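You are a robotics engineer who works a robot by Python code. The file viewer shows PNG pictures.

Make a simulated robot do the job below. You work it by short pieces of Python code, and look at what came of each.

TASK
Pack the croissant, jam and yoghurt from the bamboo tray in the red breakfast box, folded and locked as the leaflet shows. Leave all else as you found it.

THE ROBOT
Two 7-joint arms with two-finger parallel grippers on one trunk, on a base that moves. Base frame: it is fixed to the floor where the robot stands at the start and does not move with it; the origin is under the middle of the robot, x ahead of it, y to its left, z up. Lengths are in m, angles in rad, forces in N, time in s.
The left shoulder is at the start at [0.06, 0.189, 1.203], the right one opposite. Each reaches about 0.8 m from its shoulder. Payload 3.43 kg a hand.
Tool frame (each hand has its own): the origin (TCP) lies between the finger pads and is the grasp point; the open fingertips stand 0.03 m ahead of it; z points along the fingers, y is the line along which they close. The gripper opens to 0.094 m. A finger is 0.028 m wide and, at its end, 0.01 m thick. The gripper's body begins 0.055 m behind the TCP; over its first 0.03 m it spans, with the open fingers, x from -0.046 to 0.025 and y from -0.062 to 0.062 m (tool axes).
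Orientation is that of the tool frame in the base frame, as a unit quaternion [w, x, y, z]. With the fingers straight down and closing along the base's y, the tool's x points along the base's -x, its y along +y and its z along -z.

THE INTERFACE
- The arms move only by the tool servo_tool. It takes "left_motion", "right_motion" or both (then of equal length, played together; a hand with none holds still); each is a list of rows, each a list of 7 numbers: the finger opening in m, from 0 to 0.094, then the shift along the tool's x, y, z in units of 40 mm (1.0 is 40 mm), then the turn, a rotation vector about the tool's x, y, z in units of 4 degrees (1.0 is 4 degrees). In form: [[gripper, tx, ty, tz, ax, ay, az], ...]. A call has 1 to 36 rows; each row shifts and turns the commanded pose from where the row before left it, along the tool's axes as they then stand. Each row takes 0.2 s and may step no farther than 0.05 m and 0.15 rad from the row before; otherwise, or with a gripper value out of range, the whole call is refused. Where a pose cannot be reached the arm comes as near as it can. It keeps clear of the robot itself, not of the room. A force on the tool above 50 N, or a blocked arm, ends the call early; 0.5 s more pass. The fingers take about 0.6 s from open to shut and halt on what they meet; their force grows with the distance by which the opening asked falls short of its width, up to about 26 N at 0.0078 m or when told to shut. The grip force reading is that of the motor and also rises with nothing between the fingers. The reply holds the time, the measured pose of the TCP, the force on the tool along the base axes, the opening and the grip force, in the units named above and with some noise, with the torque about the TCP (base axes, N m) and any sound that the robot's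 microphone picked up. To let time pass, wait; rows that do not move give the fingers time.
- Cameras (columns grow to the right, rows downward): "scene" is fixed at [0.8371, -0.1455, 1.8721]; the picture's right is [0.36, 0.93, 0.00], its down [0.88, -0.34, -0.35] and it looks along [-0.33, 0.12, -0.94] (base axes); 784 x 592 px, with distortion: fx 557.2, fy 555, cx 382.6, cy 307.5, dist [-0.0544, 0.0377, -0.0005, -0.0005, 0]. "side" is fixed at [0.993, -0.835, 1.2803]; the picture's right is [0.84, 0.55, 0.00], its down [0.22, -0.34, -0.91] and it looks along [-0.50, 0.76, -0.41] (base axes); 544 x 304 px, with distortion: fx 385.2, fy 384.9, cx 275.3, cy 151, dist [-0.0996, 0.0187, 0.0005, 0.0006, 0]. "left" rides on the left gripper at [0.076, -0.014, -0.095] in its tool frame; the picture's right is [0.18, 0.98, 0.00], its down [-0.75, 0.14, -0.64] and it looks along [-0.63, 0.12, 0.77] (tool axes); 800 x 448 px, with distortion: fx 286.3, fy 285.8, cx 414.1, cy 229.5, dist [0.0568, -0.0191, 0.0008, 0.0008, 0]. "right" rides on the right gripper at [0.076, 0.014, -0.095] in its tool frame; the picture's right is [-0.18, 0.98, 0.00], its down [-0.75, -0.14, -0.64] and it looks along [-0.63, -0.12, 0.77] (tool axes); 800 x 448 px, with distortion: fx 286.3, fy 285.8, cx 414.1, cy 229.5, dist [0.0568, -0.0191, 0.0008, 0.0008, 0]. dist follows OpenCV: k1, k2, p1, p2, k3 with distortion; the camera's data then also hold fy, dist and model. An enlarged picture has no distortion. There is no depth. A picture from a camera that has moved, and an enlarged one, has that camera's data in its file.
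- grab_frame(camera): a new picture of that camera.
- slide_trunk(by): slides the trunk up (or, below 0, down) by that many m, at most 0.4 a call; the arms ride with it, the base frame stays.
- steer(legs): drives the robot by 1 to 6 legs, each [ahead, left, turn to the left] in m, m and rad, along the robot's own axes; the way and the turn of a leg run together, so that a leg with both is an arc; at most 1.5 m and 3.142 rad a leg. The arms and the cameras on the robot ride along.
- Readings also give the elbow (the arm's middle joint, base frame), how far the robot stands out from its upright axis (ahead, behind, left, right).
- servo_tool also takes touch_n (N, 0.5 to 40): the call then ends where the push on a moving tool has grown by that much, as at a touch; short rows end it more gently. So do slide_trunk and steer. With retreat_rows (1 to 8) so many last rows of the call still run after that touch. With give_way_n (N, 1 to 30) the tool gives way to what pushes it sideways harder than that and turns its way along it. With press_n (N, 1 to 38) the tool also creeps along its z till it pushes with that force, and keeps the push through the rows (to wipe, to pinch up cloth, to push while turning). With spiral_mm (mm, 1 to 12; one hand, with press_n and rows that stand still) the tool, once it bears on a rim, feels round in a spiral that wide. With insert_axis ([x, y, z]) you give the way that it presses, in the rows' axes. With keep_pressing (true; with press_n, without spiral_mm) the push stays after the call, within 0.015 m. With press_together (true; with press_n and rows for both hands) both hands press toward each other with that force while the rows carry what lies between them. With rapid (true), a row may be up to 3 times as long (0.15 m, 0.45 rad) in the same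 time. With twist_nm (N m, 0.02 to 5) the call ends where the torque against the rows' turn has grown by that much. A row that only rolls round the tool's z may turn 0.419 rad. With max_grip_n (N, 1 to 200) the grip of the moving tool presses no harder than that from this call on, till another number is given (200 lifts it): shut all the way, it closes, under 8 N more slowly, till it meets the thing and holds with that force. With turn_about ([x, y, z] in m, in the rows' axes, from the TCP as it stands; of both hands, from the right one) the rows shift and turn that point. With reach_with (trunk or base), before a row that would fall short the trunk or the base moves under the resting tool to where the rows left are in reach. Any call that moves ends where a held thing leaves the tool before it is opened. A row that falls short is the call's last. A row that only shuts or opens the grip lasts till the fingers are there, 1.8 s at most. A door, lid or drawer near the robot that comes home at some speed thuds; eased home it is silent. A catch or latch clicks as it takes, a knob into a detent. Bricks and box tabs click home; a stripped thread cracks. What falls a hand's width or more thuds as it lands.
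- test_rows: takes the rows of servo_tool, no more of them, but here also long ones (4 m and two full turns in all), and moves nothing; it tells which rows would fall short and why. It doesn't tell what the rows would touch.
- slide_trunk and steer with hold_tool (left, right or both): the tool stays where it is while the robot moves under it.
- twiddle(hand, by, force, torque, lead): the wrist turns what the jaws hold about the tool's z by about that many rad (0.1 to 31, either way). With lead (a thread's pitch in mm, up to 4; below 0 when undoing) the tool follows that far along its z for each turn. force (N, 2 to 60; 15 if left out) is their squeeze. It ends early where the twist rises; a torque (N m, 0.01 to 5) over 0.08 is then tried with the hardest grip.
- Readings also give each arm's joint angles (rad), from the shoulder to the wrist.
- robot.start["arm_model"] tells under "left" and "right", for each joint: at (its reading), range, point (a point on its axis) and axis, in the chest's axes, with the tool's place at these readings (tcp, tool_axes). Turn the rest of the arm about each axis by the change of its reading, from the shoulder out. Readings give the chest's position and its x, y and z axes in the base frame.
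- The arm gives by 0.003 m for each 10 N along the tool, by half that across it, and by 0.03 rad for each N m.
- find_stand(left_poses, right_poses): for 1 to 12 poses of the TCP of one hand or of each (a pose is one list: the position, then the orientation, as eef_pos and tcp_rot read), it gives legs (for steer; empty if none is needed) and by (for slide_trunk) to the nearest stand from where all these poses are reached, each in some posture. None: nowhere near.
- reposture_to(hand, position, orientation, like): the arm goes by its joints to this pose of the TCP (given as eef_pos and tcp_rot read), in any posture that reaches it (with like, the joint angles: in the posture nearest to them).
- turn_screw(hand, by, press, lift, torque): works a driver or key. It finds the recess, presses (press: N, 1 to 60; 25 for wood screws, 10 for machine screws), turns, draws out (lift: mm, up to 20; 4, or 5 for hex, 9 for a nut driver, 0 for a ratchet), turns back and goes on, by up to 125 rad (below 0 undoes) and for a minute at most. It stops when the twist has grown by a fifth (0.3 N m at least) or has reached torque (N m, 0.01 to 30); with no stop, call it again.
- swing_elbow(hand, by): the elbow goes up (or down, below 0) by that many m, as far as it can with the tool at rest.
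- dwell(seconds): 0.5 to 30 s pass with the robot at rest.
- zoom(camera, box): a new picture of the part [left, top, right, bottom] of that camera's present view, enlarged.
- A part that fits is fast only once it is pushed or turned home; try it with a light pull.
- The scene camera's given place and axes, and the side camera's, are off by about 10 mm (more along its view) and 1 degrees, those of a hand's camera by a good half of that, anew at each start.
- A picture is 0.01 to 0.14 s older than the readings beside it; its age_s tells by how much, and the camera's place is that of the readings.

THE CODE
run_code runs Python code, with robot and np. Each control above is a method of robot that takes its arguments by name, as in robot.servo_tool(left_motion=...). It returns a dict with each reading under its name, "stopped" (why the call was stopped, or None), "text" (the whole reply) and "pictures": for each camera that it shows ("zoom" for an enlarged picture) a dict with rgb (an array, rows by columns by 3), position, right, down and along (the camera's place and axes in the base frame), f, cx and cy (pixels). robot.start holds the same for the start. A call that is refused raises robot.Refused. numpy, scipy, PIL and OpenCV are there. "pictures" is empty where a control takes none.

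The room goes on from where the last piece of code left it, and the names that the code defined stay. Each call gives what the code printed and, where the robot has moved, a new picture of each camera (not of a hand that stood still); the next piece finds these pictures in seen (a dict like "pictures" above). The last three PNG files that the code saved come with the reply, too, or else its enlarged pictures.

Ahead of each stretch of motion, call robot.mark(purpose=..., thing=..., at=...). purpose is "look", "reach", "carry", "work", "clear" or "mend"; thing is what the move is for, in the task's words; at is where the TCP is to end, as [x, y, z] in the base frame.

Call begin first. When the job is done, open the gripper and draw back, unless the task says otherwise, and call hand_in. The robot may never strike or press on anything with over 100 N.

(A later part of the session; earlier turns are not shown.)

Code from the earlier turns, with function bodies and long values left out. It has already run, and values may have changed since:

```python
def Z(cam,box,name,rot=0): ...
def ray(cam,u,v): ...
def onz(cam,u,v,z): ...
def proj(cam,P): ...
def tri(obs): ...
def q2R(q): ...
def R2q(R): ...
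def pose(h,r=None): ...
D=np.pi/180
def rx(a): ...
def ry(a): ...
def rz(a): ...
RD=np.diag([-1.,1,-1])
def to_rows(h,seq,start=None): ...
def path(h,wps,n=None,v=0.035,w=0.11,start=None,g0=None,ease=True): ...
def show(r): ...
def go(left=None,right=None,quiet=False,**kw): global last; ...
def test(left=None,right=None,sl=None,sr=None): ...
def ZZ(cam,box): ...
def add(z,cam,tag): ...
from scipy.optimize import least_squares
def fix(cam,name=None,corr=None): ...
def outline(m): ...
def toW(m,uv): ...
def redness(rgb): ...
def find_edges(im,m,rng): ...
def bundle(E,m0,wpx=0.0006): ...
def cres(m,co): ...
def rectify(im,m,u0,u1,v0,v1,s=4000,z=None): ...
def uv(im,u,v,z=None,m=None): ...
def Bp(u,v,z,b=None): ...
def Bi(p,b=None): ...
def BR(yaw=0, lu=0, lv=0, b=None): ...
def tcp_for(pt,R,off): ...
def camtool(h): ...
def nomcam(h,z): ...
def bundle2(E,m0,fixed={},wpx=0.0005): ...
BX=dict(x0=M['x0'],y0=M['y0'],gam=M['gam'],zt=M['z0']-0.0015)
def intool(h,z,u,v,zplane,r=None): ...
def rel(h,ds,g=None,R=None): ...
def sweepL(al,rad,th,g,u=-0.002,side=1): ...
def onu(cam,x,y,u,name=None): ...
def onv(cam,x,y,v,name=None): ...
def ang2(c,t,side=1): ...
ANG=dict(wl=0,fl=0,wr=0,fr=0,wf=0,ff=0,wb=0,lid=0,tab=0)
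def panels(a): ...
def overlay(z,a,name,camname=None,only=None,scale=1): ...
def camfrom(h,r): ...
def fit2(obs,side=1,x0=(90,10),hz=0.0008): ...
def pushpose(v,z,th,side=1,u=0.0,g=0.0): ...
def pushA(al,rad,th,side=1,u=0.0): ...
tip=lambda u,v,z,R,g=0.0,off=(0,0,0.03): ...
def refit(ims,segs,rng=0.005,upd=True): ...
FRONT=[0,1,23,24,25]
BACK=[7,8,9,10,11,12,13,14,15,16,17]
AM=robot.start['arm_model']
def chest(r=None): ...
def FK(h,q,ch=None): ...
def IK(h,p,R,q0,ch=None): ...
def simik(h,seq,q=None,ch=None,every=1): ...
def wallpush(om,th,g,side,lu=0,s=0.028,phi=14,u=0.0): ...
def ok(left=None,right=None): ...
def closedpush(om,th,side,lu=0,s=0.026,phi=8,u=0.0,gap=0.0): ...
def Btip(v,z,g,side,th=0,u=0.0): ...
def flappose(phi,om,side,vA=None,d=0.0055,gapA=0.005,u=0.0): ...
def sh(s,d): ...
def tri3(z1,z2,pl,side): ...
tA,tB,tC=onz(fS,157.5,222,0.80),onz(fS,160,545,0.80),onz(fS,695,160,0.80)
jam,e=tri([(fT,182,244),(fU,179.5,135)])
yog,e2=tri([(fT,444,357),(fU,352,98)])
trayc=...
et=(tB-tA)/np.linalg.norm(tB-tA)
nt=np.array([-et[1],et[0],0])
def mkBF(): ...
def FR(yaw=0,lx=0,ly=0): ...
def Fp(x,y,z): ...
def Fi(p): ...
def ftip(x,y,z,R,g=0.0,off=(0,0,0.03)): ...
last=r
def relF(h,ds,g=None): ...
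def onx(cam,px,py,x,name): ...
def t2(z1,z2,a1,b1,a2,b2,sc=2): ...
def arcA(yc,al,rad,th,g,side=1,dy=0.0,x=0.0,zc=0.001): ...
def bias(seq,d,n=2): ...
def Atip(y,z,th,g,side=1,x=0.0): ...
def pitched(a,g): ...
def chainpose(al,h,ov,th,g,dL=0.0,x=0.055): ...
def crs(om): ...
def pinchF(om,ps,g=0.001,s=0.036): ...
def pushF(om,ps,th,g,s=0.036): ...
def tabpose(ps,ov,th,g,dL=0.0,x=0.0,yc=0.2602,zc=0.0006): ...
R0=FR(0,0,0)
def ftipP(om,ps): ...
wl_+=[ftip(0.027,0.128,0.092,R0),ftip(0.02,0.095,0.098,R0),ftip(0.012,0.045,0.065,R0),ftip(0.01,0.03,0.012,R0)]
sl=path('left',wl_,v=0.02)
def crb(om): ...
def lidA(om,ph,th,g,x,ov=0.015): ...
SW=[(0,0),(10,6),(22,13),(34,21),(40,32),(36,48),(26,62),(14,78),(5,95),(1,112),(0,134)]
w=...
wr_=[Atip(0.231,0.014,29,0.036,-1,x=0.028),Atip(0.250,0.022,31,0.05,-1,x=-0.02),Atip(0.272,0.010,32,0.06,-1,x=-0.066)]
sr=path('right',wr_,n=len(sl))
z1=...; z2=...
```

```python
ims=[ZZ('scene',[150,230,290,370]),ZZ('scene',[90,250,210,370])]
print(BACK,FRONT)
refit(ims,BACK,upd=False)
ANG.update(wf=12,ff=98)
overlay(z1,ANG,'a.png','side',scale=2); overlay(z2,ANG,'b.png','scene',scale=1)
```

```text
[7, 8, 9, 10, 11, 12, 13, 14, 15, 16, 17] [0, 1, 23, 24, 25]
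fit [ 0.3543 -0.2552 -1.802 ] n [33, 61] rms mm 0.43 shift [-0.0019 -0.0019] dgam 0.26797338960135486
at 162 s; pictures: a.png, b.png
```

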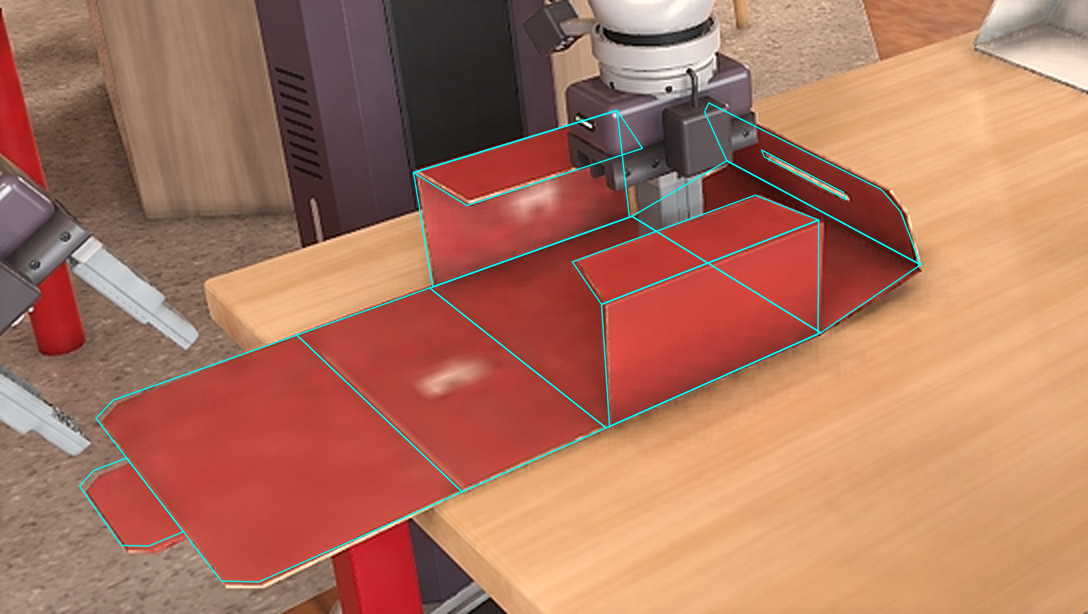

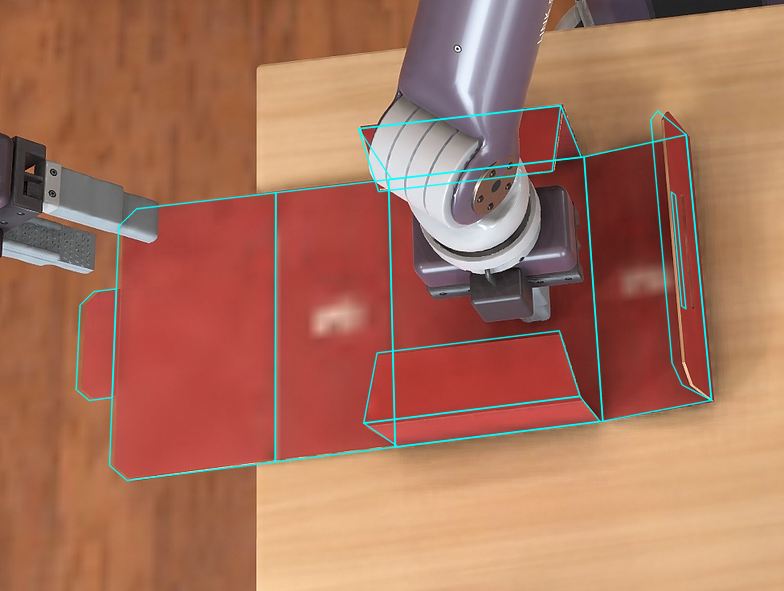

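```python
BX.update(x0=0.3552,y0=-0.2562,gam=-1.804); BF=mkBF(); R0=FR(0,0,0); ANG.update(wf=10,ff=93)
sl=[ftip(0.01,0.029,z,R0) for z in (0.009,0.0065,0.004,0.002,0.0,-0.002)]
sr=path('right',[Atip(0.2575,-0.0175,32,0.06,-1,x=-0.066)],n=4); sr+=[sr[-1]]*2
robot.mark(purpose='reach',thing='base and lid edge of the red breakfast box',at=[float(v) for v in sr[-1][0]])
r=go(left=sl,right=sr,touch_n=3)
p,R=pose('left'); print(Fi(p+R@[0,0,0.03]))
if r['stopped']:
    robot.mark(purpose='work',thing='red breakfast box (hold the base down)',at=[float(v) for v in p])
    r=go(left=[(p,R,0.0)]*4,press_n=14,keep_pressing=True)
p,R=pose('right'); print(Fi(p+R@[0,-0.03,0.03]))
z1=Z('side',[30,150,170,260],'a.png')
```

```text
left [ 0.3724 -0.2292  0.8316] z-axis [ 0.004  -0.0005 -1.    ] y-axis [0.2324 0.9726 0.0005] F [-0.6, 0.7, -0.1] M [0.01, 0.01, 0.0] w 0.0 gf 18.8
right [ 0.2343 -0.4806  0.8215] z-axis [ 0.1169  0.5182 -0.8472] y-axis [0.1978 0.8238 0.5312] F [-0.3, -0.5, 0.4] M [0.02, 0.01, -0.01] w 0.0598 gf 0.1
t 163.8 stopped stopped in row 6 (left hand): the force on the tool changed by as much as was asked; the commanded pose now lies on the row's line, as far along as the tool got
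left joints allow a turn about the tool's z of: [3.665, -2.269] | right joints allow a turn about the tool's z of: [4.363, -1.571] | stopped in row 6 (left hand): the force on the tool changed by as much as was asked; the commanded pose now lies on the row's line, as far along as the tool got
[0.0106 0.0303 0.0013]
left [ 0.3724 -0.2294  0.8314] z-axis [ 0.004  -0.0005 -1.    ] y-axis [0.2324 0.9726 0.0005] F [-1.6, 2.8, 14.8] M [0.1, 0.12, -0.01] w 0.0 gf 18.7
right [ 0.2338 -0.4816  0.8231] z-axis [ 0.1188  0.518  -0.8471] y-axis [0.1972 0.8239 0.5314] F [0.0, -0.8, -0.8] M [-0.01, 0.0, -0.02] w 0.0598 gf 0.0
t 164.8 stopped None
left joints allow a turn about the tool's z of: [3.665, -2.269]
[-0.0662 -0.2568 -0.0186]
at 165 s; pictures: scene, right, left, side, a.png
```

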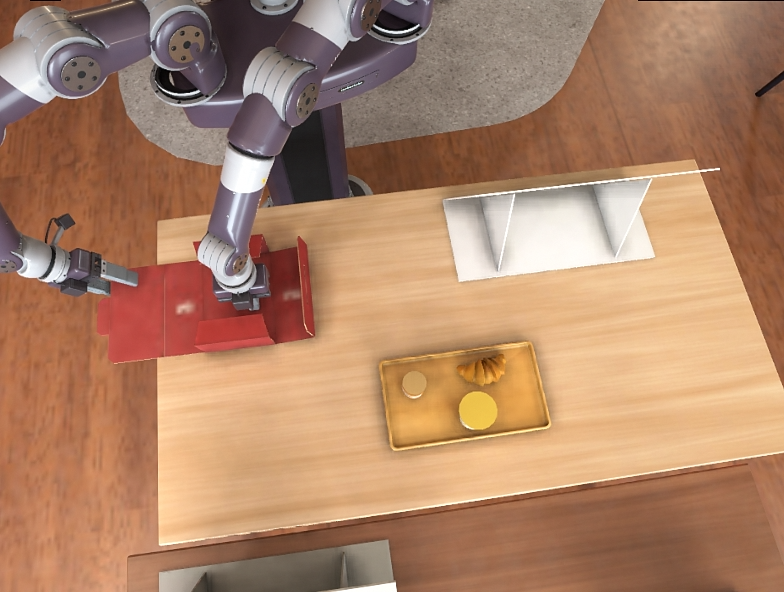

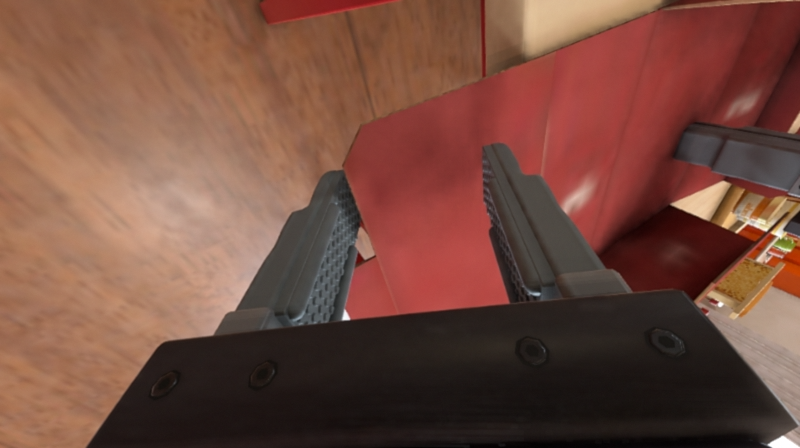

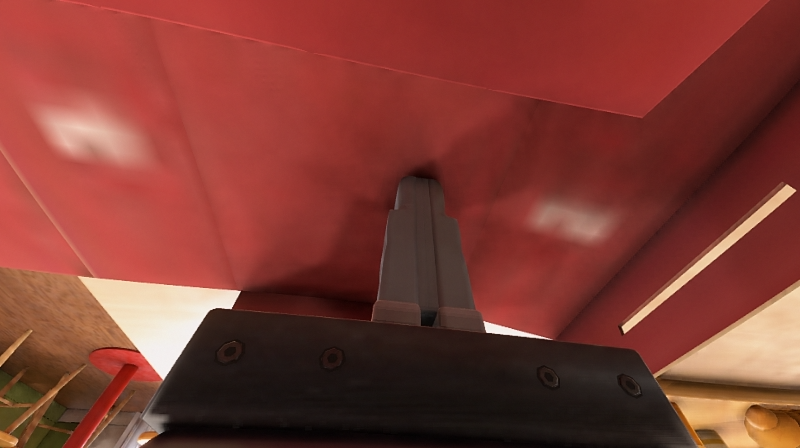

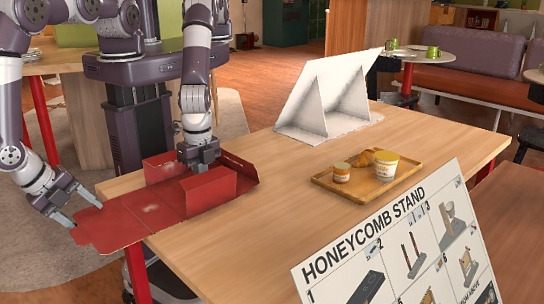

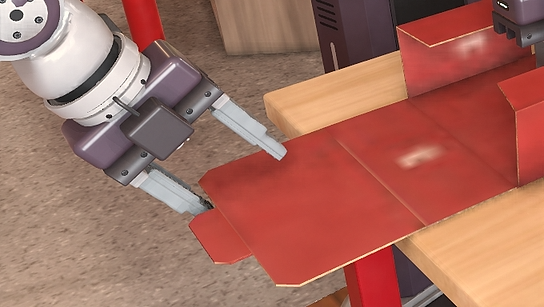

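```python
xR=-0.066
w=[Atip(0.2520,-0.012,32,0.06,-1,x=xR)]+[lidA(o,f,32,0.06,xR,ov=0.017) for o,f in SW[1:9]]
sr=path('right',w,v=0.018); print(len(sr))
if ok(right=sr):
    robot.mark(purpose='work',thing='lid of the red breakfast box (crease it)',at=[float(v) for v in sr[-1][0]])
    r=go(right=sr)
    ANG.update(wb=5,lid=95)
    z1=Z('side',[70,110,290,260],'a0.png'); z2=Z('scene',[110,210,340,390],'b0.png')
    overlay(z1,ANG,'a.png','side',scale=2); overlay(z2,ANG,'b.png','scene',scale=1)
```

```text
17
every row is in reach
left [ 0.373  -0.2289  0.8317] z-axis [ 0.0037 -0.0025 -1.    ] y-axis [ 0.2324  0.9726 -0.0015] F [-0.2, 2.9, 13.0] M [0.09, 0.07, -0.03] w 0.0 gf 18.9
right [ 0.2627 -0.362   0.9407] z-axis [ 0.1195  0.5182 -0.8469] y-axis [0.1992 0.8231 0.5318] F [-1.1, -0.1, 0.0] M [-0.04, -0.03, -0.07] w 0.0598 gf 0.2
t 169.2 stopped None
right joints allow a turn about the tool's z of: [4.363, -1.571]
at 169 s; pictures: scene, right, side, b0.png, a.png, b.png
```

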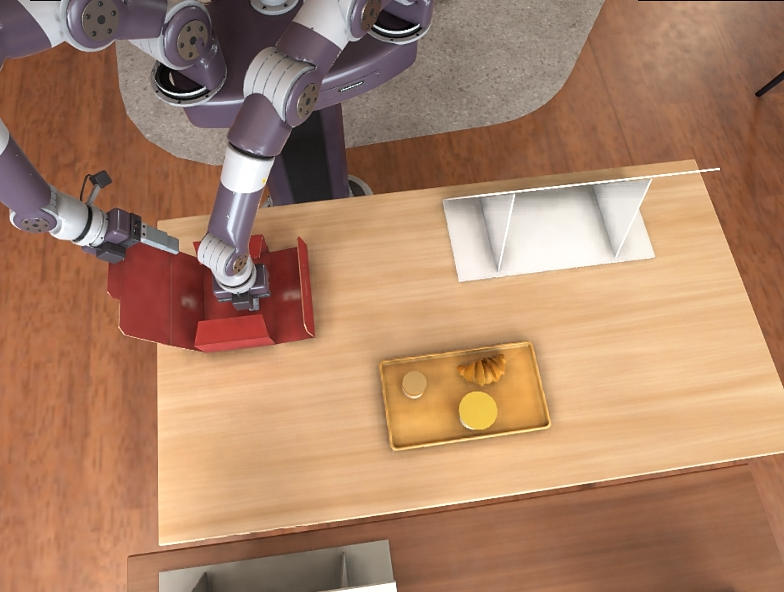

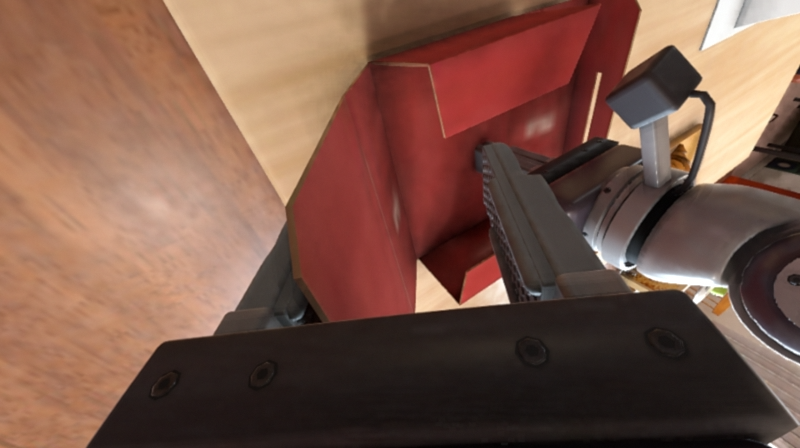

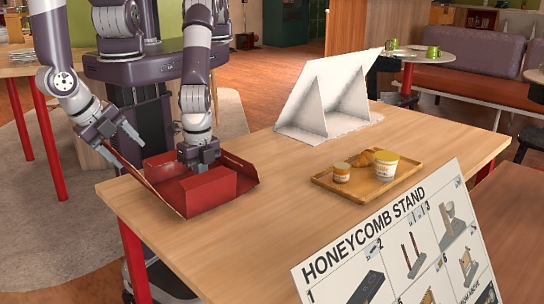

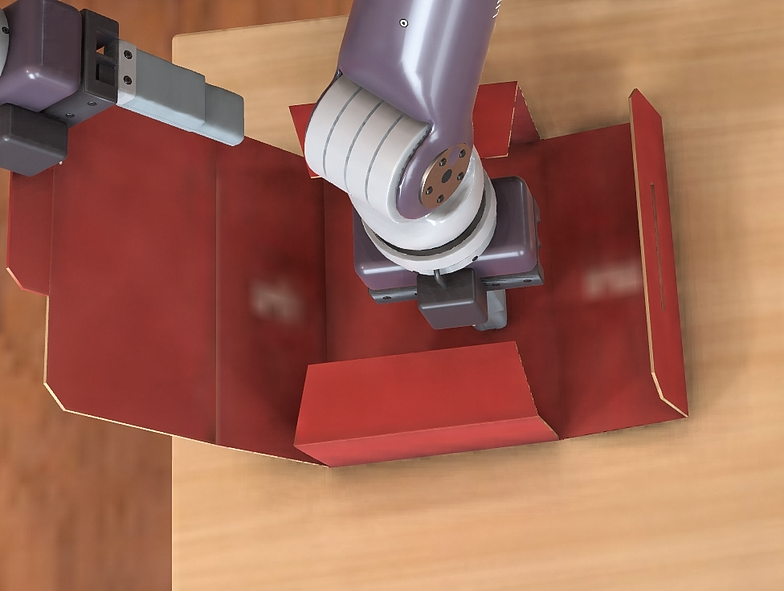

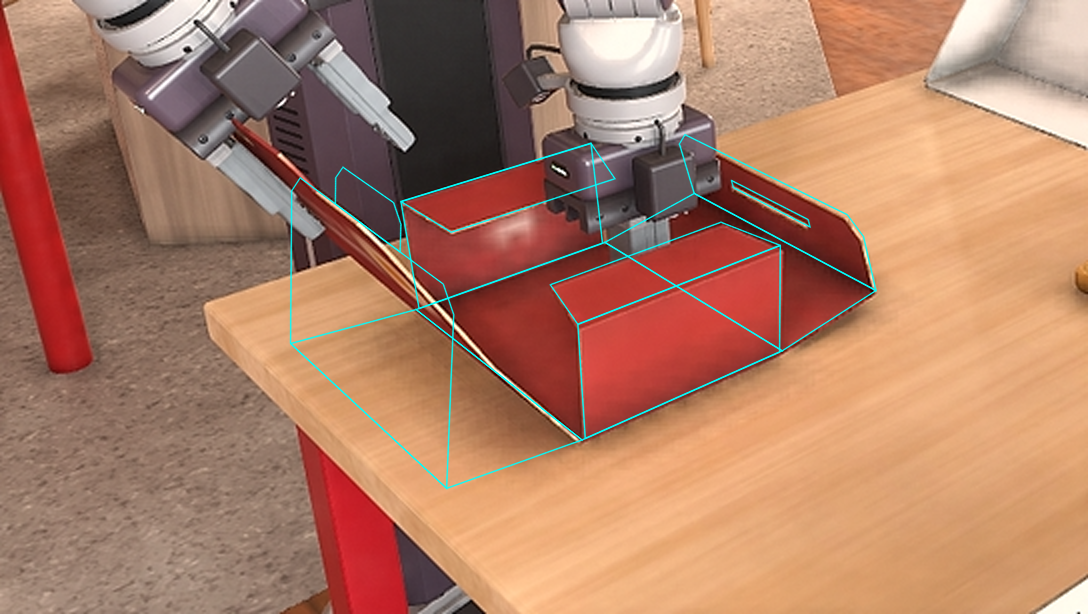

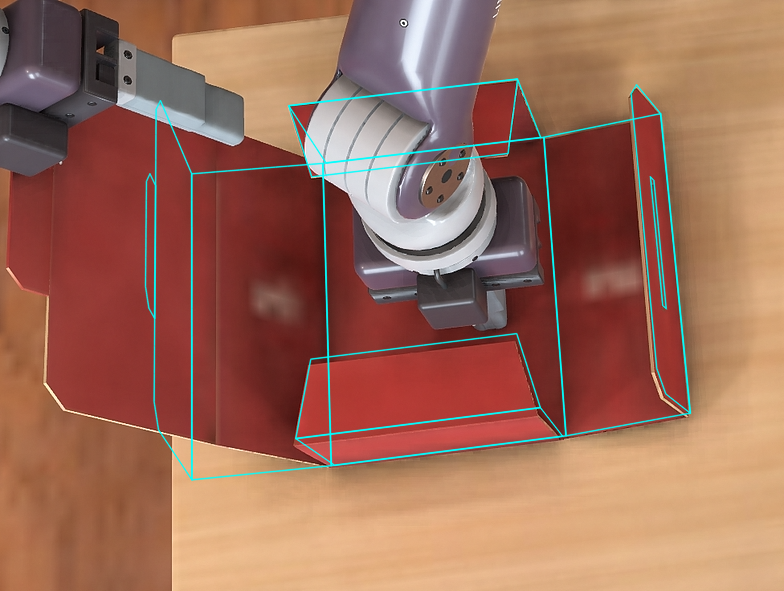

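```python
def fitang(obs,keys,A0):
    # obs: (cam image, cam name, px, py, panel, vertex index)
    def res(x):
        a=dict(A0); a.update(dict(zip(keys,x))); P=panels(a); r=[]
        for z,nm,u,v,k,i in obs:
            r+=list(proj(fix(z,nm),np.array([Bp(*P[k][i])]))[0]-[u,v])
        return np.array(r)
    s=least_squares(res,[A0[k] for k in keys]); print(dict(zip(keys,s.x.round(1))),s.fun.round(1)); return dict(zip(keys,s.x))
ANG.update(wb=49,lid=9)
print({k:np.array([Fi(Bp(*q)) for q in v]).round(3).tolist() for k,v in panels(ANG).items() if k in('wb','lid','tab')})
d=fitang([(z2,'scene',217,445,'wb',2),(z2,'scene',64,410,'lid',4),(z2,'scene',44,384,'lid',3)],['wb','lid'],ANG)
ANG.update(d)
overlay(z1,ANG,'a.png','side',scale=2); overlay(z2,ANG,'b.png','scene',scale=1)
p,R=pose('right'); print(Fi(p+R@[0,-0.03,0.03]), crb(ANG['wb']))
```

```text
{'wb': [[-0.1, -0.07, 0.001], [-0.1, -0.122, 0.062], [0.1, -0.122, 0.062], [0.1, -0.07, 0.001]], 'lid': [[-0.1, -0.122, 0.062], [-0.1, -0.174, 0.145], [-0.088, -0.181, 0.155], [0.088, -0.181, 0.155], [0.1, -0.174, 0.145], [0.1, -0.122, 0.062]], 'tab': [[-0.04, -0.181, 0.155], [-0.04, -0.189, 0.168], [-0.031, -0.194, 0.176], [0.031, -0.194, 0.176], [0.04, -0.189, 0.168], [0.04, -0.181, 0.155]]}
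{'wb': np.float64(56.4), 'lid': np.float64(4.3)} [-0.6 -1.3 -0.3 -0.4 -0.3 -1.2]
[-0.0658 -0.1338  0.099 ] [0.1143 0.0674]
at 169 s; pictures: a.png, b.png
```

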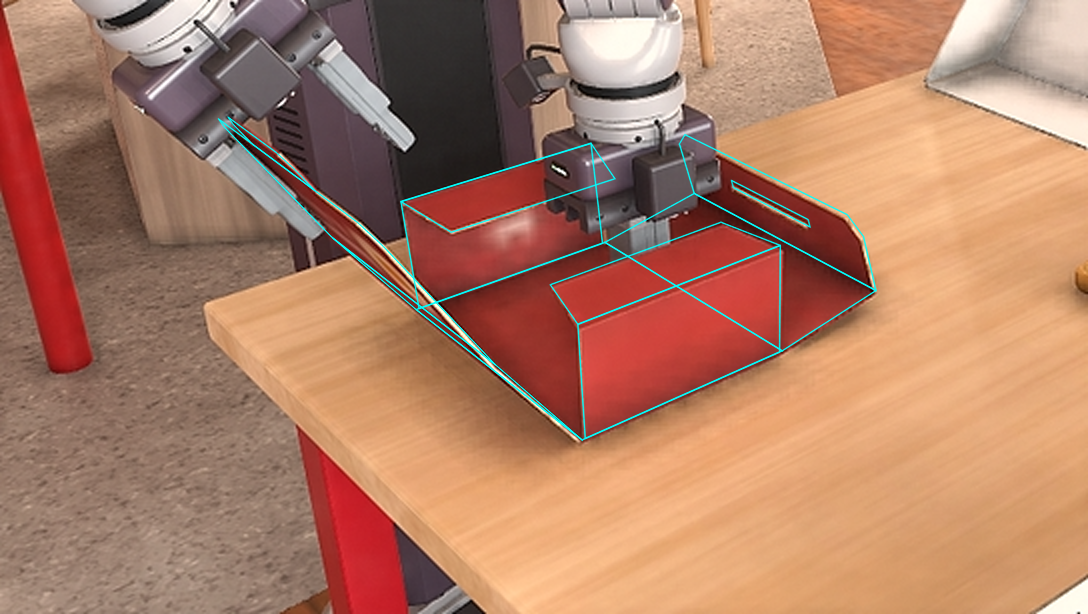

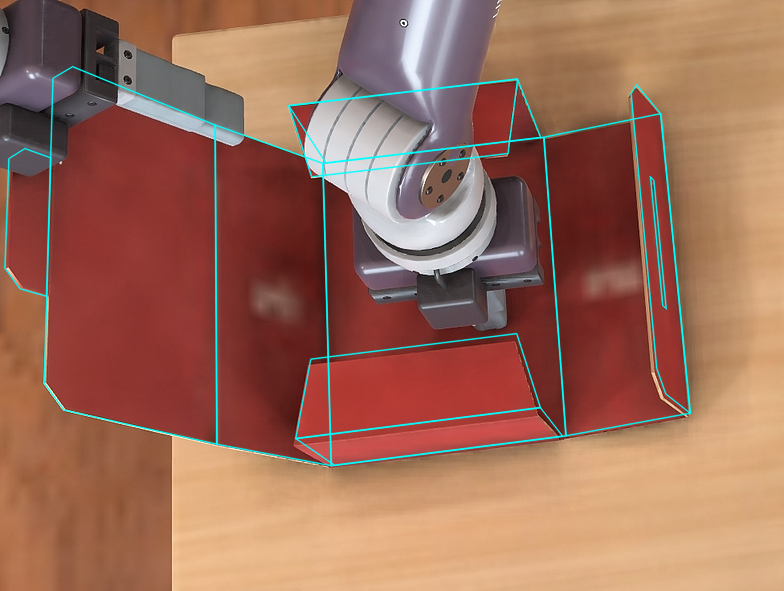

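```python
def pinchL(om,ps,g=0.001,s=0.090,x=None):
    P=crb(om)+s*np.array([np.cos(ps*D),np.sin(ps*D)]); R=FR(0,0,-(90-ps))
    return (tcp_for(Fp(xR if x is None else x,-P[0],P[1]),R,[0,0,0.03]),R,g)
e=np.array([np.cos(60.7*D),np.sin(60.7*D)]); n_=np.array([e[1],-e[0]])
A1=crb(56.4)+0.062*e+0.001*n_; A2=crb(56.4)+0.090*e+0.001*n_
s1=path('right',[Atip(*A1,31,0.034,-1,x=xR),Atip(*A2,29.3,0.012,-1,x=xR)],v=0.018)
s1+=[Atip(*A2,29.3,0.006,-1,x=xR),pinchL(56.4,60.7),pinchL(56.4,60.7)]
w2=[pinchL(o,p) for o,p in [(48,67),(36,76),(22,88),(10,101),(2,115)]]
s2=path('right',w2,start=s1[-1][:2],g0=0.001,v=0.015,w=0.09)
print(len(s1),len(s2)); test(right=s1+s2)
print(s2[-1][0], Fi(s2[-1][0]-0.22*s2[-1][1][:,2]))
```

```text
9 13
every row is in reach
[ 0.2681 -0.3375  0.9126] [-0.066  -0.0063  0.3117]
at 169 s; pictures: scene, side
```

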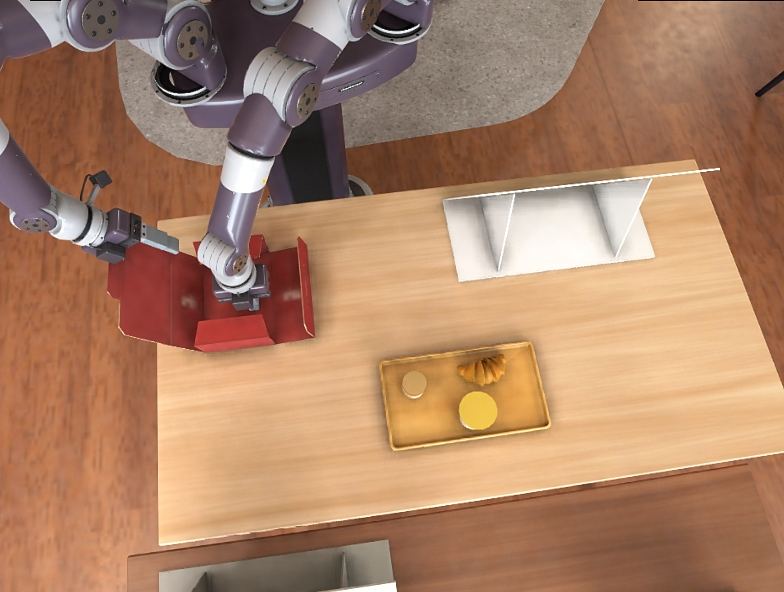

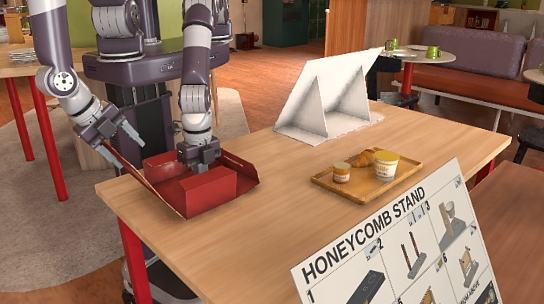

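```python
def P7(s): return [float(v) for v in s[0]]+[float(v) for v in R2q(s[1])]
R0=FR(0,0,0)
Lp=[(np.array([0.7348,0.0851,0.850]),R0),(np.array([0.7348,0.0851,0.93]),R0),(np.array([0.6458,0.0014,0.84]),R0),(np.array([0.667,0.137,0.838]),rz(-np.pi/2)@RD),ftip(0,-0.03,0.02,R0),ftip(0,-0.03,0.13,R0),ftip(0,0.04,0.005,R0)]
r=robot.find_stand(left_poses=[P7(s) for s in Lp]); print(r['text'])
print(jam,yog,trayc)
```

```text
legs: [[0.15, 0.0, 0.0], [0.0, 0.0, -0.524]]
by: 0.0
[0.6458 0.0014 0.8485] [0.7348 0.0851 0.867 ] [array([ 0.5777, -0.0382,  0.8117]), array([ 0.7389, -0.0769,  0.8137]), array([0.8058, 0.2086, 0.8133]), array([0.6448, 0.248 , 0.8121])]
at 169 s; pictures: scene, side
```

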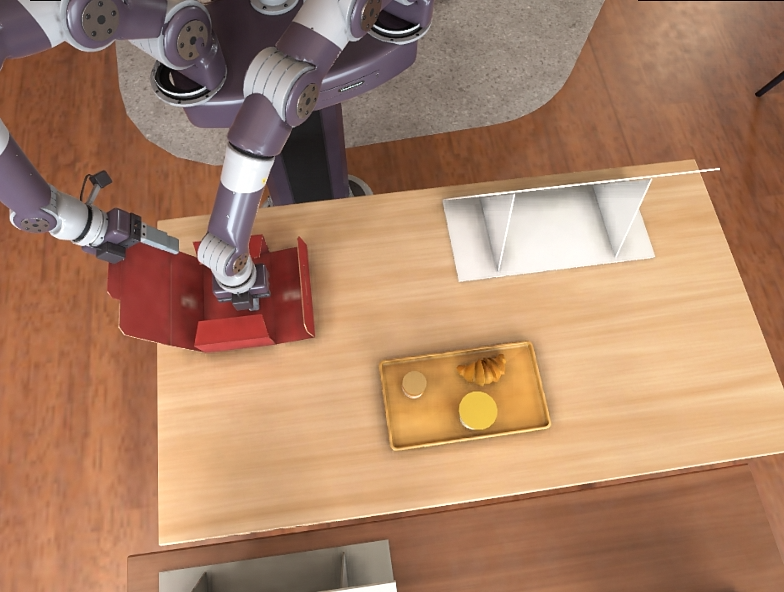

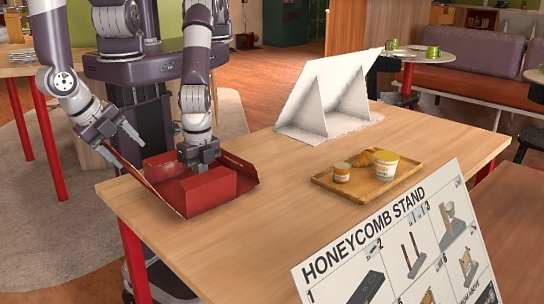

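```python
c0,Rc0=chest(); print(c0, AM['left']['range'])
qL=np.array(last['left_joint angles']); qR=np.array(last['right_joint angles'])
print([x.round(3) for x in FK('left',qL)[2]])
def tryik(h,s,dx=0,dy=0,dz=0,yaw=0,q=None):
    ch=(c0+[dx,dy,dz],rz(yaw*D)@Rc0); q,ep,er=IK(h,s[0],s[1],(qL if h=='left' else qR) if q is None else q,ch)
    pts=FK(h,q,ch)[2]; return q,ep,er,pts
for dx,dz in ((0.10,0),(0.12,0),(0.14,0),(0.12,-0.04)):
    print('dx',dx,'dz',dz)
    for nm,s in [('yog0',(np.array([0.7348,0.0851,0.85]),FR(0,0,0))),('yog-10',(np.array([0.7348,0.0851,0.85]),FR(0,-10,0))),('yog-20',(np.array([0.7348,0.0851,0.85]),FR(0,-20,0))),('jam',(np.array([0.6458,0.0014,0.845]),FR(0,0,0))),('cro',(np.array([0.667,0.137,0.838]),rz(-np.pi/2)@RD)),('cro+',(np.array([0.667,0.137,0.838]),rz(np.pi/2)@RD)),
                 ('box0',ftip(0,-0.03,0.02,FR(0,0,0))),('box-10',ftip(0,-0.03,0.02,FR(0,-10,0))),('box-20',ftip(0,-0.03,0.02,FR(0,-20,0))),('boxhi',ftip(0,-0.03,0.13,FR(0,0,0)))]:
        q,ep,er,pts=tryik('left',s,dx=dx,dz=dz); print('  ',nm,q.round(2),round(ep,4),round(er,3),'elbow',pts[3].round(2),'wrist',pts[5].round(2))
```

```text
[-0.0002 -0.0012  1.2057] [[-2.25147, 2.25147], [-0.31416, 2.70526], [-0.45379, 1.65806], [0.03491, 2.56563], [-2.86234, 2.86234], [-2.00713, 0.95993], [-3.00197, 3.00197]]
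[array([0.058, 0.188, 1.106]), array([0.058, 0.188, 1.206]), array([0.15 , 0.065, 1.247]), array([ 0.245, -0.062,  1.214]), array([ 0.296, -0.13 ,  1.173]), array([ 0.37 , -0.229,  1.038]), array([ 0.371, -0.229,  0.968])]
dx 0.1 dz 0
   yog0 [-0.18  1.67 -0.21  0.69  0.    0.93 -0.06] 0.0083 0.061 elbow [0.47 0.13 1.17] wrist [0.71 0.09 1.06]
   yog-10 [-0.17  1.44  0.14  0.65  0.02  0.73 -0.07] 0.0 0.0 elbow [0.47 0.13 1.19] wrist [0.7  0.09 1.05]
   yog-20 [-0.17  1.25  0.34  0.82  0.06  0.39 -0.12] 0.0 0.0 elbow [0.46 0.14 1.22] wrist [0.67 0.1  1.04]
   jam [-0.37  1.28  0.25  0.86  0.    0.75  0.13] 0.0 0.0 elbow [0.45 0.08 1.22] wrist [0.65 0.   1.05]
   cro [-0.1   1.25  0.29  0.9   0.    0.7  -1.47] 0.0 0.0 elbow [0.47 0.16 1.23] wrist [0.67 0.14 1.04]
   cro+ [-0.1   1.25  0.29  0.9   0.    0.7   1.67] 0.0 0.0 elbow [0.47 0.16 1.23] wrist [0.67 0.14 1.04]
   box0 [-1.19  1.2   0.3   0.94  0.    0.7   0.95] 0.0 0.0 elbow [ 0.27 -0.1   1.24] wrist [ 0.35 -0.29  1.06]
   box-10 [-1.26  1.1   0.43  0.99 -0.28  0.55  1.26] 0.0 0.0 elbow [ 0.25 -0.1   1.25] wrist [ 0.31 -0.28  1.05]
   box-20 [-1.33  0.97  0.73  0.82 -0.63  0.54  1.63] 0.0 0.0 elbow [ 0.23 -0.09  1.24] wrist [ 0.27 -0.27  1.04]
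   boxhi [-1.19  0.93  0.28  1.11  0.    0.82  0.95] 0.0 0.0 elbow [ 0.27 -0.08  1.32] wrist [ 0.35 -0.29  1.17]
dx 0.12 dz 0
   yog0 [-0.18  1.64 -0.21  0.77  0.    0.93 -0.05] 0.0022 0.017 elbow [0.49 0.13 1.18] wrist [0.73 0.09 1.06]
   yog-10 [-0.18  1.31  0.24  0.79  0.02  0.62 -0.07] 0.0 0.0 elbow [0.49 0.13 1.22] wrist [0.7  0.09 1.05]
   yog-20 [-0.18  1.16  0.41  0.92  0.07  0.31 -0.12] 0.0 0.0 elbow [0.48 0.13 1.24] wrist [0.67 0.1  1.04]
   jam [-0.38  1.19  0.32  0.96  0.    0.67  0.15] 0.0 0.0 elbow [0.46 0.07 1.24] wrist [0.65 0.   1.05]
   cro [-0.1   1.16  0.35  1.    0.    0.62 -1.47] 0.0 0.0 elbow [0.48 0.16 1.24] wrist [0.67 0.14 1.04]
   cro+ [-0.1   1.17  0.35  1.    0.    0.62  1.67] 0.0 0.0 elbow [0.48 0.16 1.24] wrist [0.67 0.14 1.04]
   box0 [-1.23  1.17  0.32  0.97  0.    0.67  0.99] 0.0 0.0 elbow [ 0.28 -0.1   1.25] wrist [ 0.35 -0.29  1.06]
   box-10 [-1.3   1.07  0.46  1.01 -0.3   0.54  1.31] 0.0 0.0 elbow [ 0.26 -0.1   1.25] wrist [ 0.31 -0.28  1.05]
   box-20 [-1.37  0.95  0.76  0.83 -0.64  0.55  1.68] 0.0 0.0 elbow [ 0.23 -0.09  1.24] wrist [ 0.27 -0.27  1.04]
   boxhi [-1.23  0.91  0.29  1.14  0.    0.8   0.99] 0.0 0.0 elbow [ 0.27 -0.08  1.33] wrist [ 0.35 -0.29  1.17]
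dx 0.14 dz 0
   yog0 [-0.19  1.41  0.15  0.71  0.    0.88 -0.04] 0.0 0.0 elbow [0.51 0.13 1.2 ] wrist [0.73 0.09 1.06]
   yog-10 [-0.19  1.21  0.32  0.9   0.02  0.53 -0.06] 0.0 0.0 elbow [0.5  0.13 1.23] wrist [0.7  0.09 1.05]
   yog-20 [-0.18  1.07  0.49  1.    0.08  0.24 -0.12] 0.0 0.0 elbow [0.49 0.13 1.25] wrist [0.67 0.1  1.04]
   jam [-0.4   1.12  0.37  1.05  0.    0.6   0.16] 0.0 0.0 elbow [0.48 0.07 1.25] wrist [0.65 0.   1.05]
   cro [-0.11  1.09  0.41  1.1   0.    0.55 -1.46] 0.0 0.0 elbow [0.5  0.16 1.26] wrist [0.67 0.14 1.04]
   cro+ [-0.11  1.09  0.41  1.1   0.    0.55  1.68] 0.0 0.0 elbow [0.5  0.16 1.26] wrist [0.67 0.14 1.04]
   box0 [-1.26  1.15  0.34  1.01  0.    0.65  1.03] 0.0 0.0 elbow [ 0.29 -0.1   1.25] wrist [ 0.35 -0.29  1.06]
   box-10 [-1.34  1.05  0.48  1.02 -0.31  0.53  1.37] 0.0 0.0 elbow [ 0.27 -0.1   1.26] wrist [ 0.31 -0.28  1.05]
   box-20 [-1.41  0.93  0.78  0.84 -0.64  0.55  1.72] 0.0 0.0 elbow [ 0.24 -0.09  1.25] wrist [ 0.27 -0.27  1.04]
   boxhi [-1.26  0.88  0.31  1.18  0.    0.77  1.03] 0.0 0.0 elbow [ 0.28 -0.08  1.33] wrist [ 0.35 -0.29  1.17]
dx 0.12 dz -0.04
   yog0 [-0.18  1.51 -0.21  0.9   0.    0.93 -0.05] 0.002 0.017 elbow [0.49 0.13 1.18] wrist [0.73 0.09 1.05]
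   yog-10 [-0.18  1.19  0.26  0.87  0.02  0.65 -0.07] 0.0 0.0 elbow [0.48 0.13 1.21] wrist [0.7  0.09 1.05]
   yog-20 [-0.18  1.04  0.41  1.01  0.06  0.33 -0.11] 0.0 0.0 elbow [0.47 0.14 1.23] wrist [0.67 0.1  1.04]
   jam [-0.38  1.08  0.32  1.04  0.    0.7   0.15] 0.0 0.0 elbow [0.46 0.08 1.23] wrist [0.65 0.   1.05]
   cro [-0.1   1.05  0.36  1.08  0.    0.65 -1.47] 0.0 0.0 elbow [0.48 0.16 1.24] wrist [0.67 0.14 1.04]
   cro+ [-0.1   1.05  0.35  1.09  0.    0.65  1.67] 0.0 0.0 elbow [0.48 0.16 1.24] wrist [0.67 0.14 1.04]
   box0 [-1.23  1.06  0.32  1.05  0.    0.71  0.99] 0.0 0.0 elbow [ 0.28 -0.1   1.24] wrist [ 0.35 -0.29  1.06]
   box-10 [-1.3   0.97  0.44  1.09 -0.28  0.57  1.3 ] 0.0 0.0 elbow [ 0.26 -0.09  1.25] wrist [ 0.31 -0.28  1.05]
   box-20 [-1.37  0.84  0.72  0.96 -0.62  0.56  1.66] 0.0 0.0 elbow [ 0.23 -0.08  1.24] wrist [ 0.27 -0.27  1.04]
   boxhi [-1.23  0.83  0.27  1.18  0.    0.87  0.99] 0.0 0.0 elbow [ 0.27 -0.07  1.31] wrist [ 0.35 -0.29  1.17]
at 169 s; pictures: none, as the robot has not moved
```

```python
w2=[pinchL(o,p) for o,p in [(48,67),(36,76),(22,88)]]
s2=path('right',w2,start=s1[-1][:2],g0=0.001,v=0.015,w=0.09)
robot.mark(purpose='work',thing='lid of the red breakfast box (crease it)',at=[float(v) for v in s2[-1][0]])
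r=go(right=s1+s2)
ANG.update(wb=22,lid=66)
z1=Z('side',[70,110,290,260],'a0.png'); z2=Z('scene',[110,210,340,390],'b0.png')
overlay(z1,ANG,'a.png','side',scale=2); overlay(z2,ANG,'b.png','scene',scale=1)
```

```text
left [ 0.3731 -0.2293  0.8317] z-axis [ 0.006  -0.0007 -1.    ] y-axis [0.2344 0.9722 0.0007] F [-0.1, 2.2, 13.8] M [0.09, 0.06, -0.03] w 0.0 gf 19.3
right [ 0.2563 -0.3852  0.9507] z-axis [ 0.0132  0.0266 -0.9996] y-axis [0.2342 0.9718 0.029 ] F [0.7, -2.9, 4.2] M [-0.14, 0.16, -0.16] w 0.0008 gf 25.6
t 173.1 stopped None
right joints allow a turn about the tool's z of: [4.189, -2.269]
at 173 s; pictures: scene, right, side, b0.png, a.png, b.png
```

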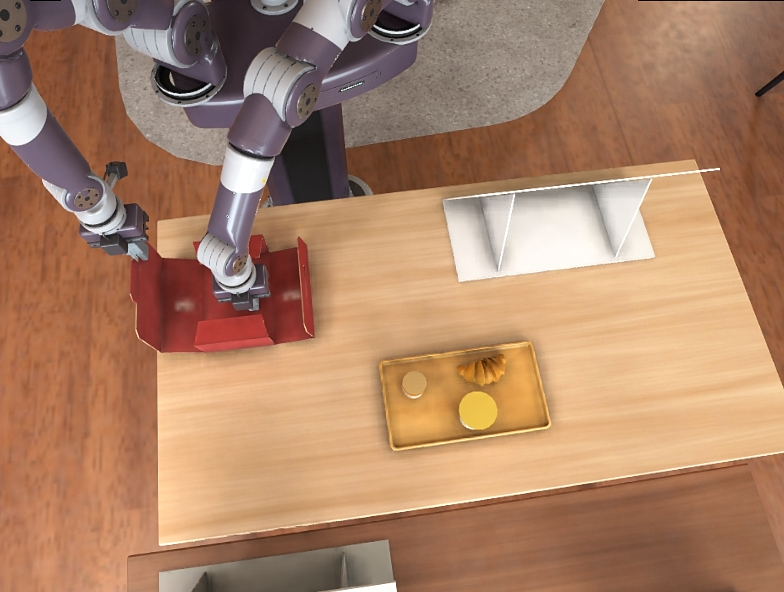

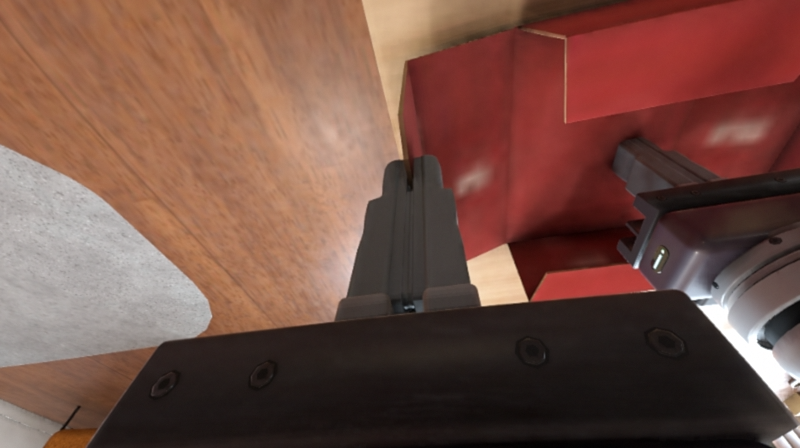

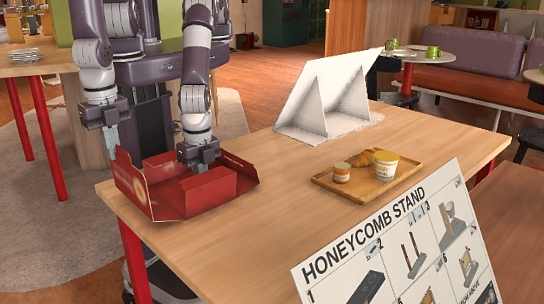

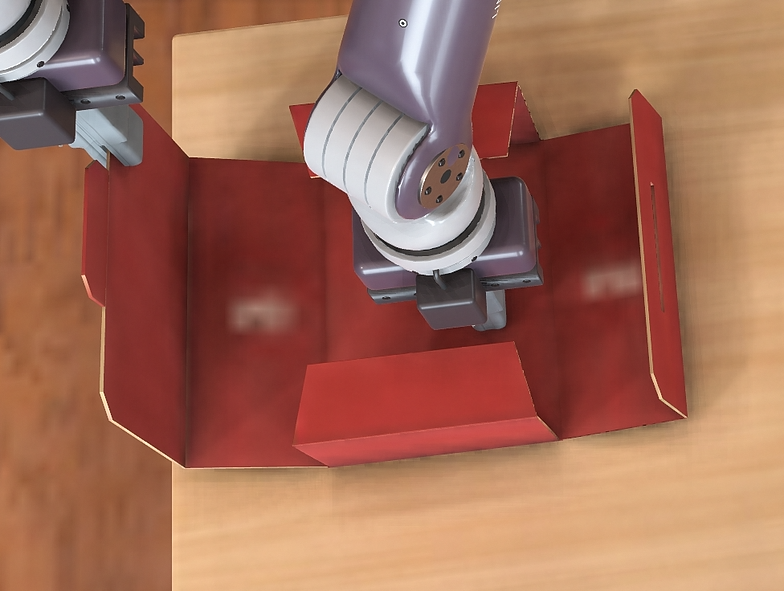

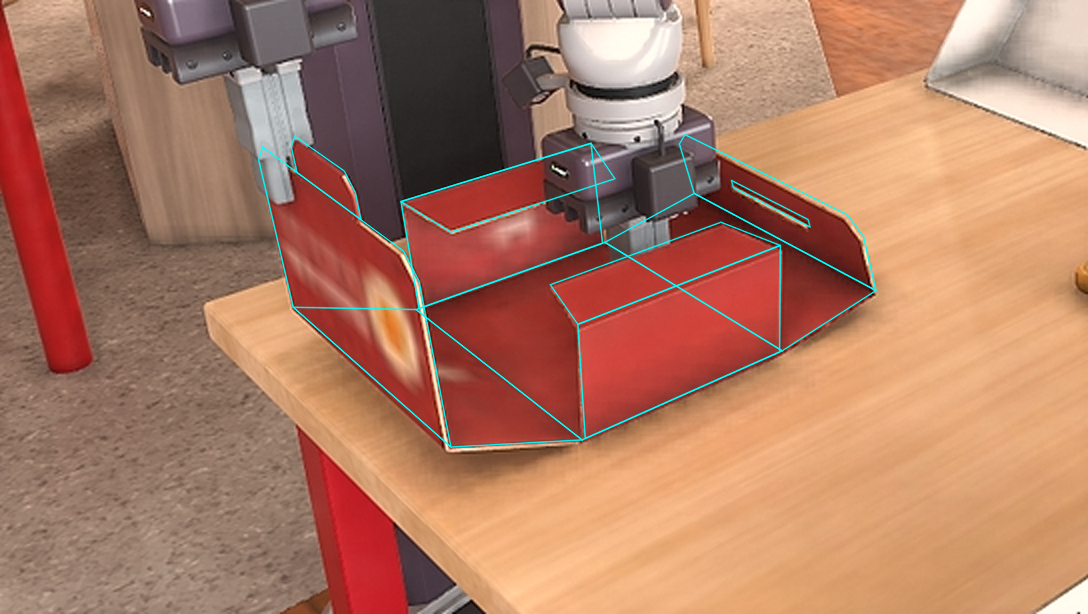

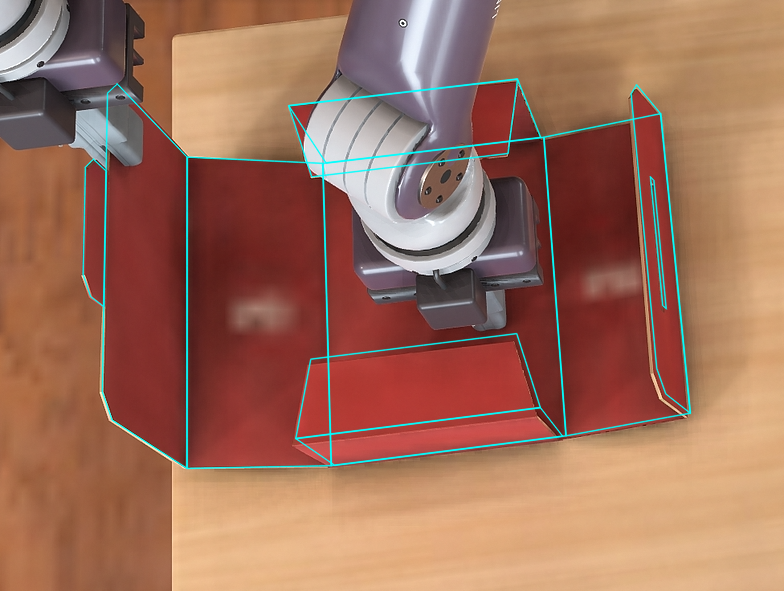

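```python
R0=FR(0,0,0)
sl=bias(path('left',[ftip(0.012,0.033,0.06,R0),ftip(0.02,0.07,0.108,R0),ftip(0.04,0.16,0.122,R0,0.02),ftip(0.045,0.235,0.122,R0,0.04)],n=12),[0,0,0.004])
sr=path('right',[pinchL(o,p) for o,p in [(11,99),(4,111),(2,121),(2,130)]],n=12)
sr=[sr[0]]+sr+[sr[-1]]*6
if ok(left=sl,right=sr):
    robot.mark(purpose='work',thing='lid of the red breakfast box (crease it)',at=[float(v) for v in sr[-1][0]])
    r=go(left=sl,right=sr)
    ANG.update(wb=2,lid=128)
    z1=Z('side',[70,110,290,260],'a0.png'); z2=Z('scene',[110,210,340,390],'b0.png')
    overlay(z1,ANG,'a.png','side',scale=2); overlay(z2,ANG,'b.png','scene',scale=1)
```

```text
every row is in reach
left [ 0.4536 -0.0392  0.9497] z-axis [-0.0066 -0.0053 -1.    ] y-axis [ 0.2266  0.974  -0.0066] F [-0.5, 0.2, -0.6] M [-0.02, -0.02, 0.0] w 0.0393 gf 0.1
right [ 0.2745 -0.3117  0.8954] z-axis [-0.143  -0.6202 -0.7713] y-axis [ 0.1746  0.7513 -0.6364] F [0.3, 1.0, 2.3] M [-0.09, -0.2, -0.06] w 0.0008 gf 26.1
t 178.2 stopped None
left joints allow a turn about the tool's z of: [3.316, -2.618] | right joints allow a turn about the tool's z of: [4.712, -1.92]
at 178 s; pictures: scene, right, left, side, b0.png, a.png, b.png
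```

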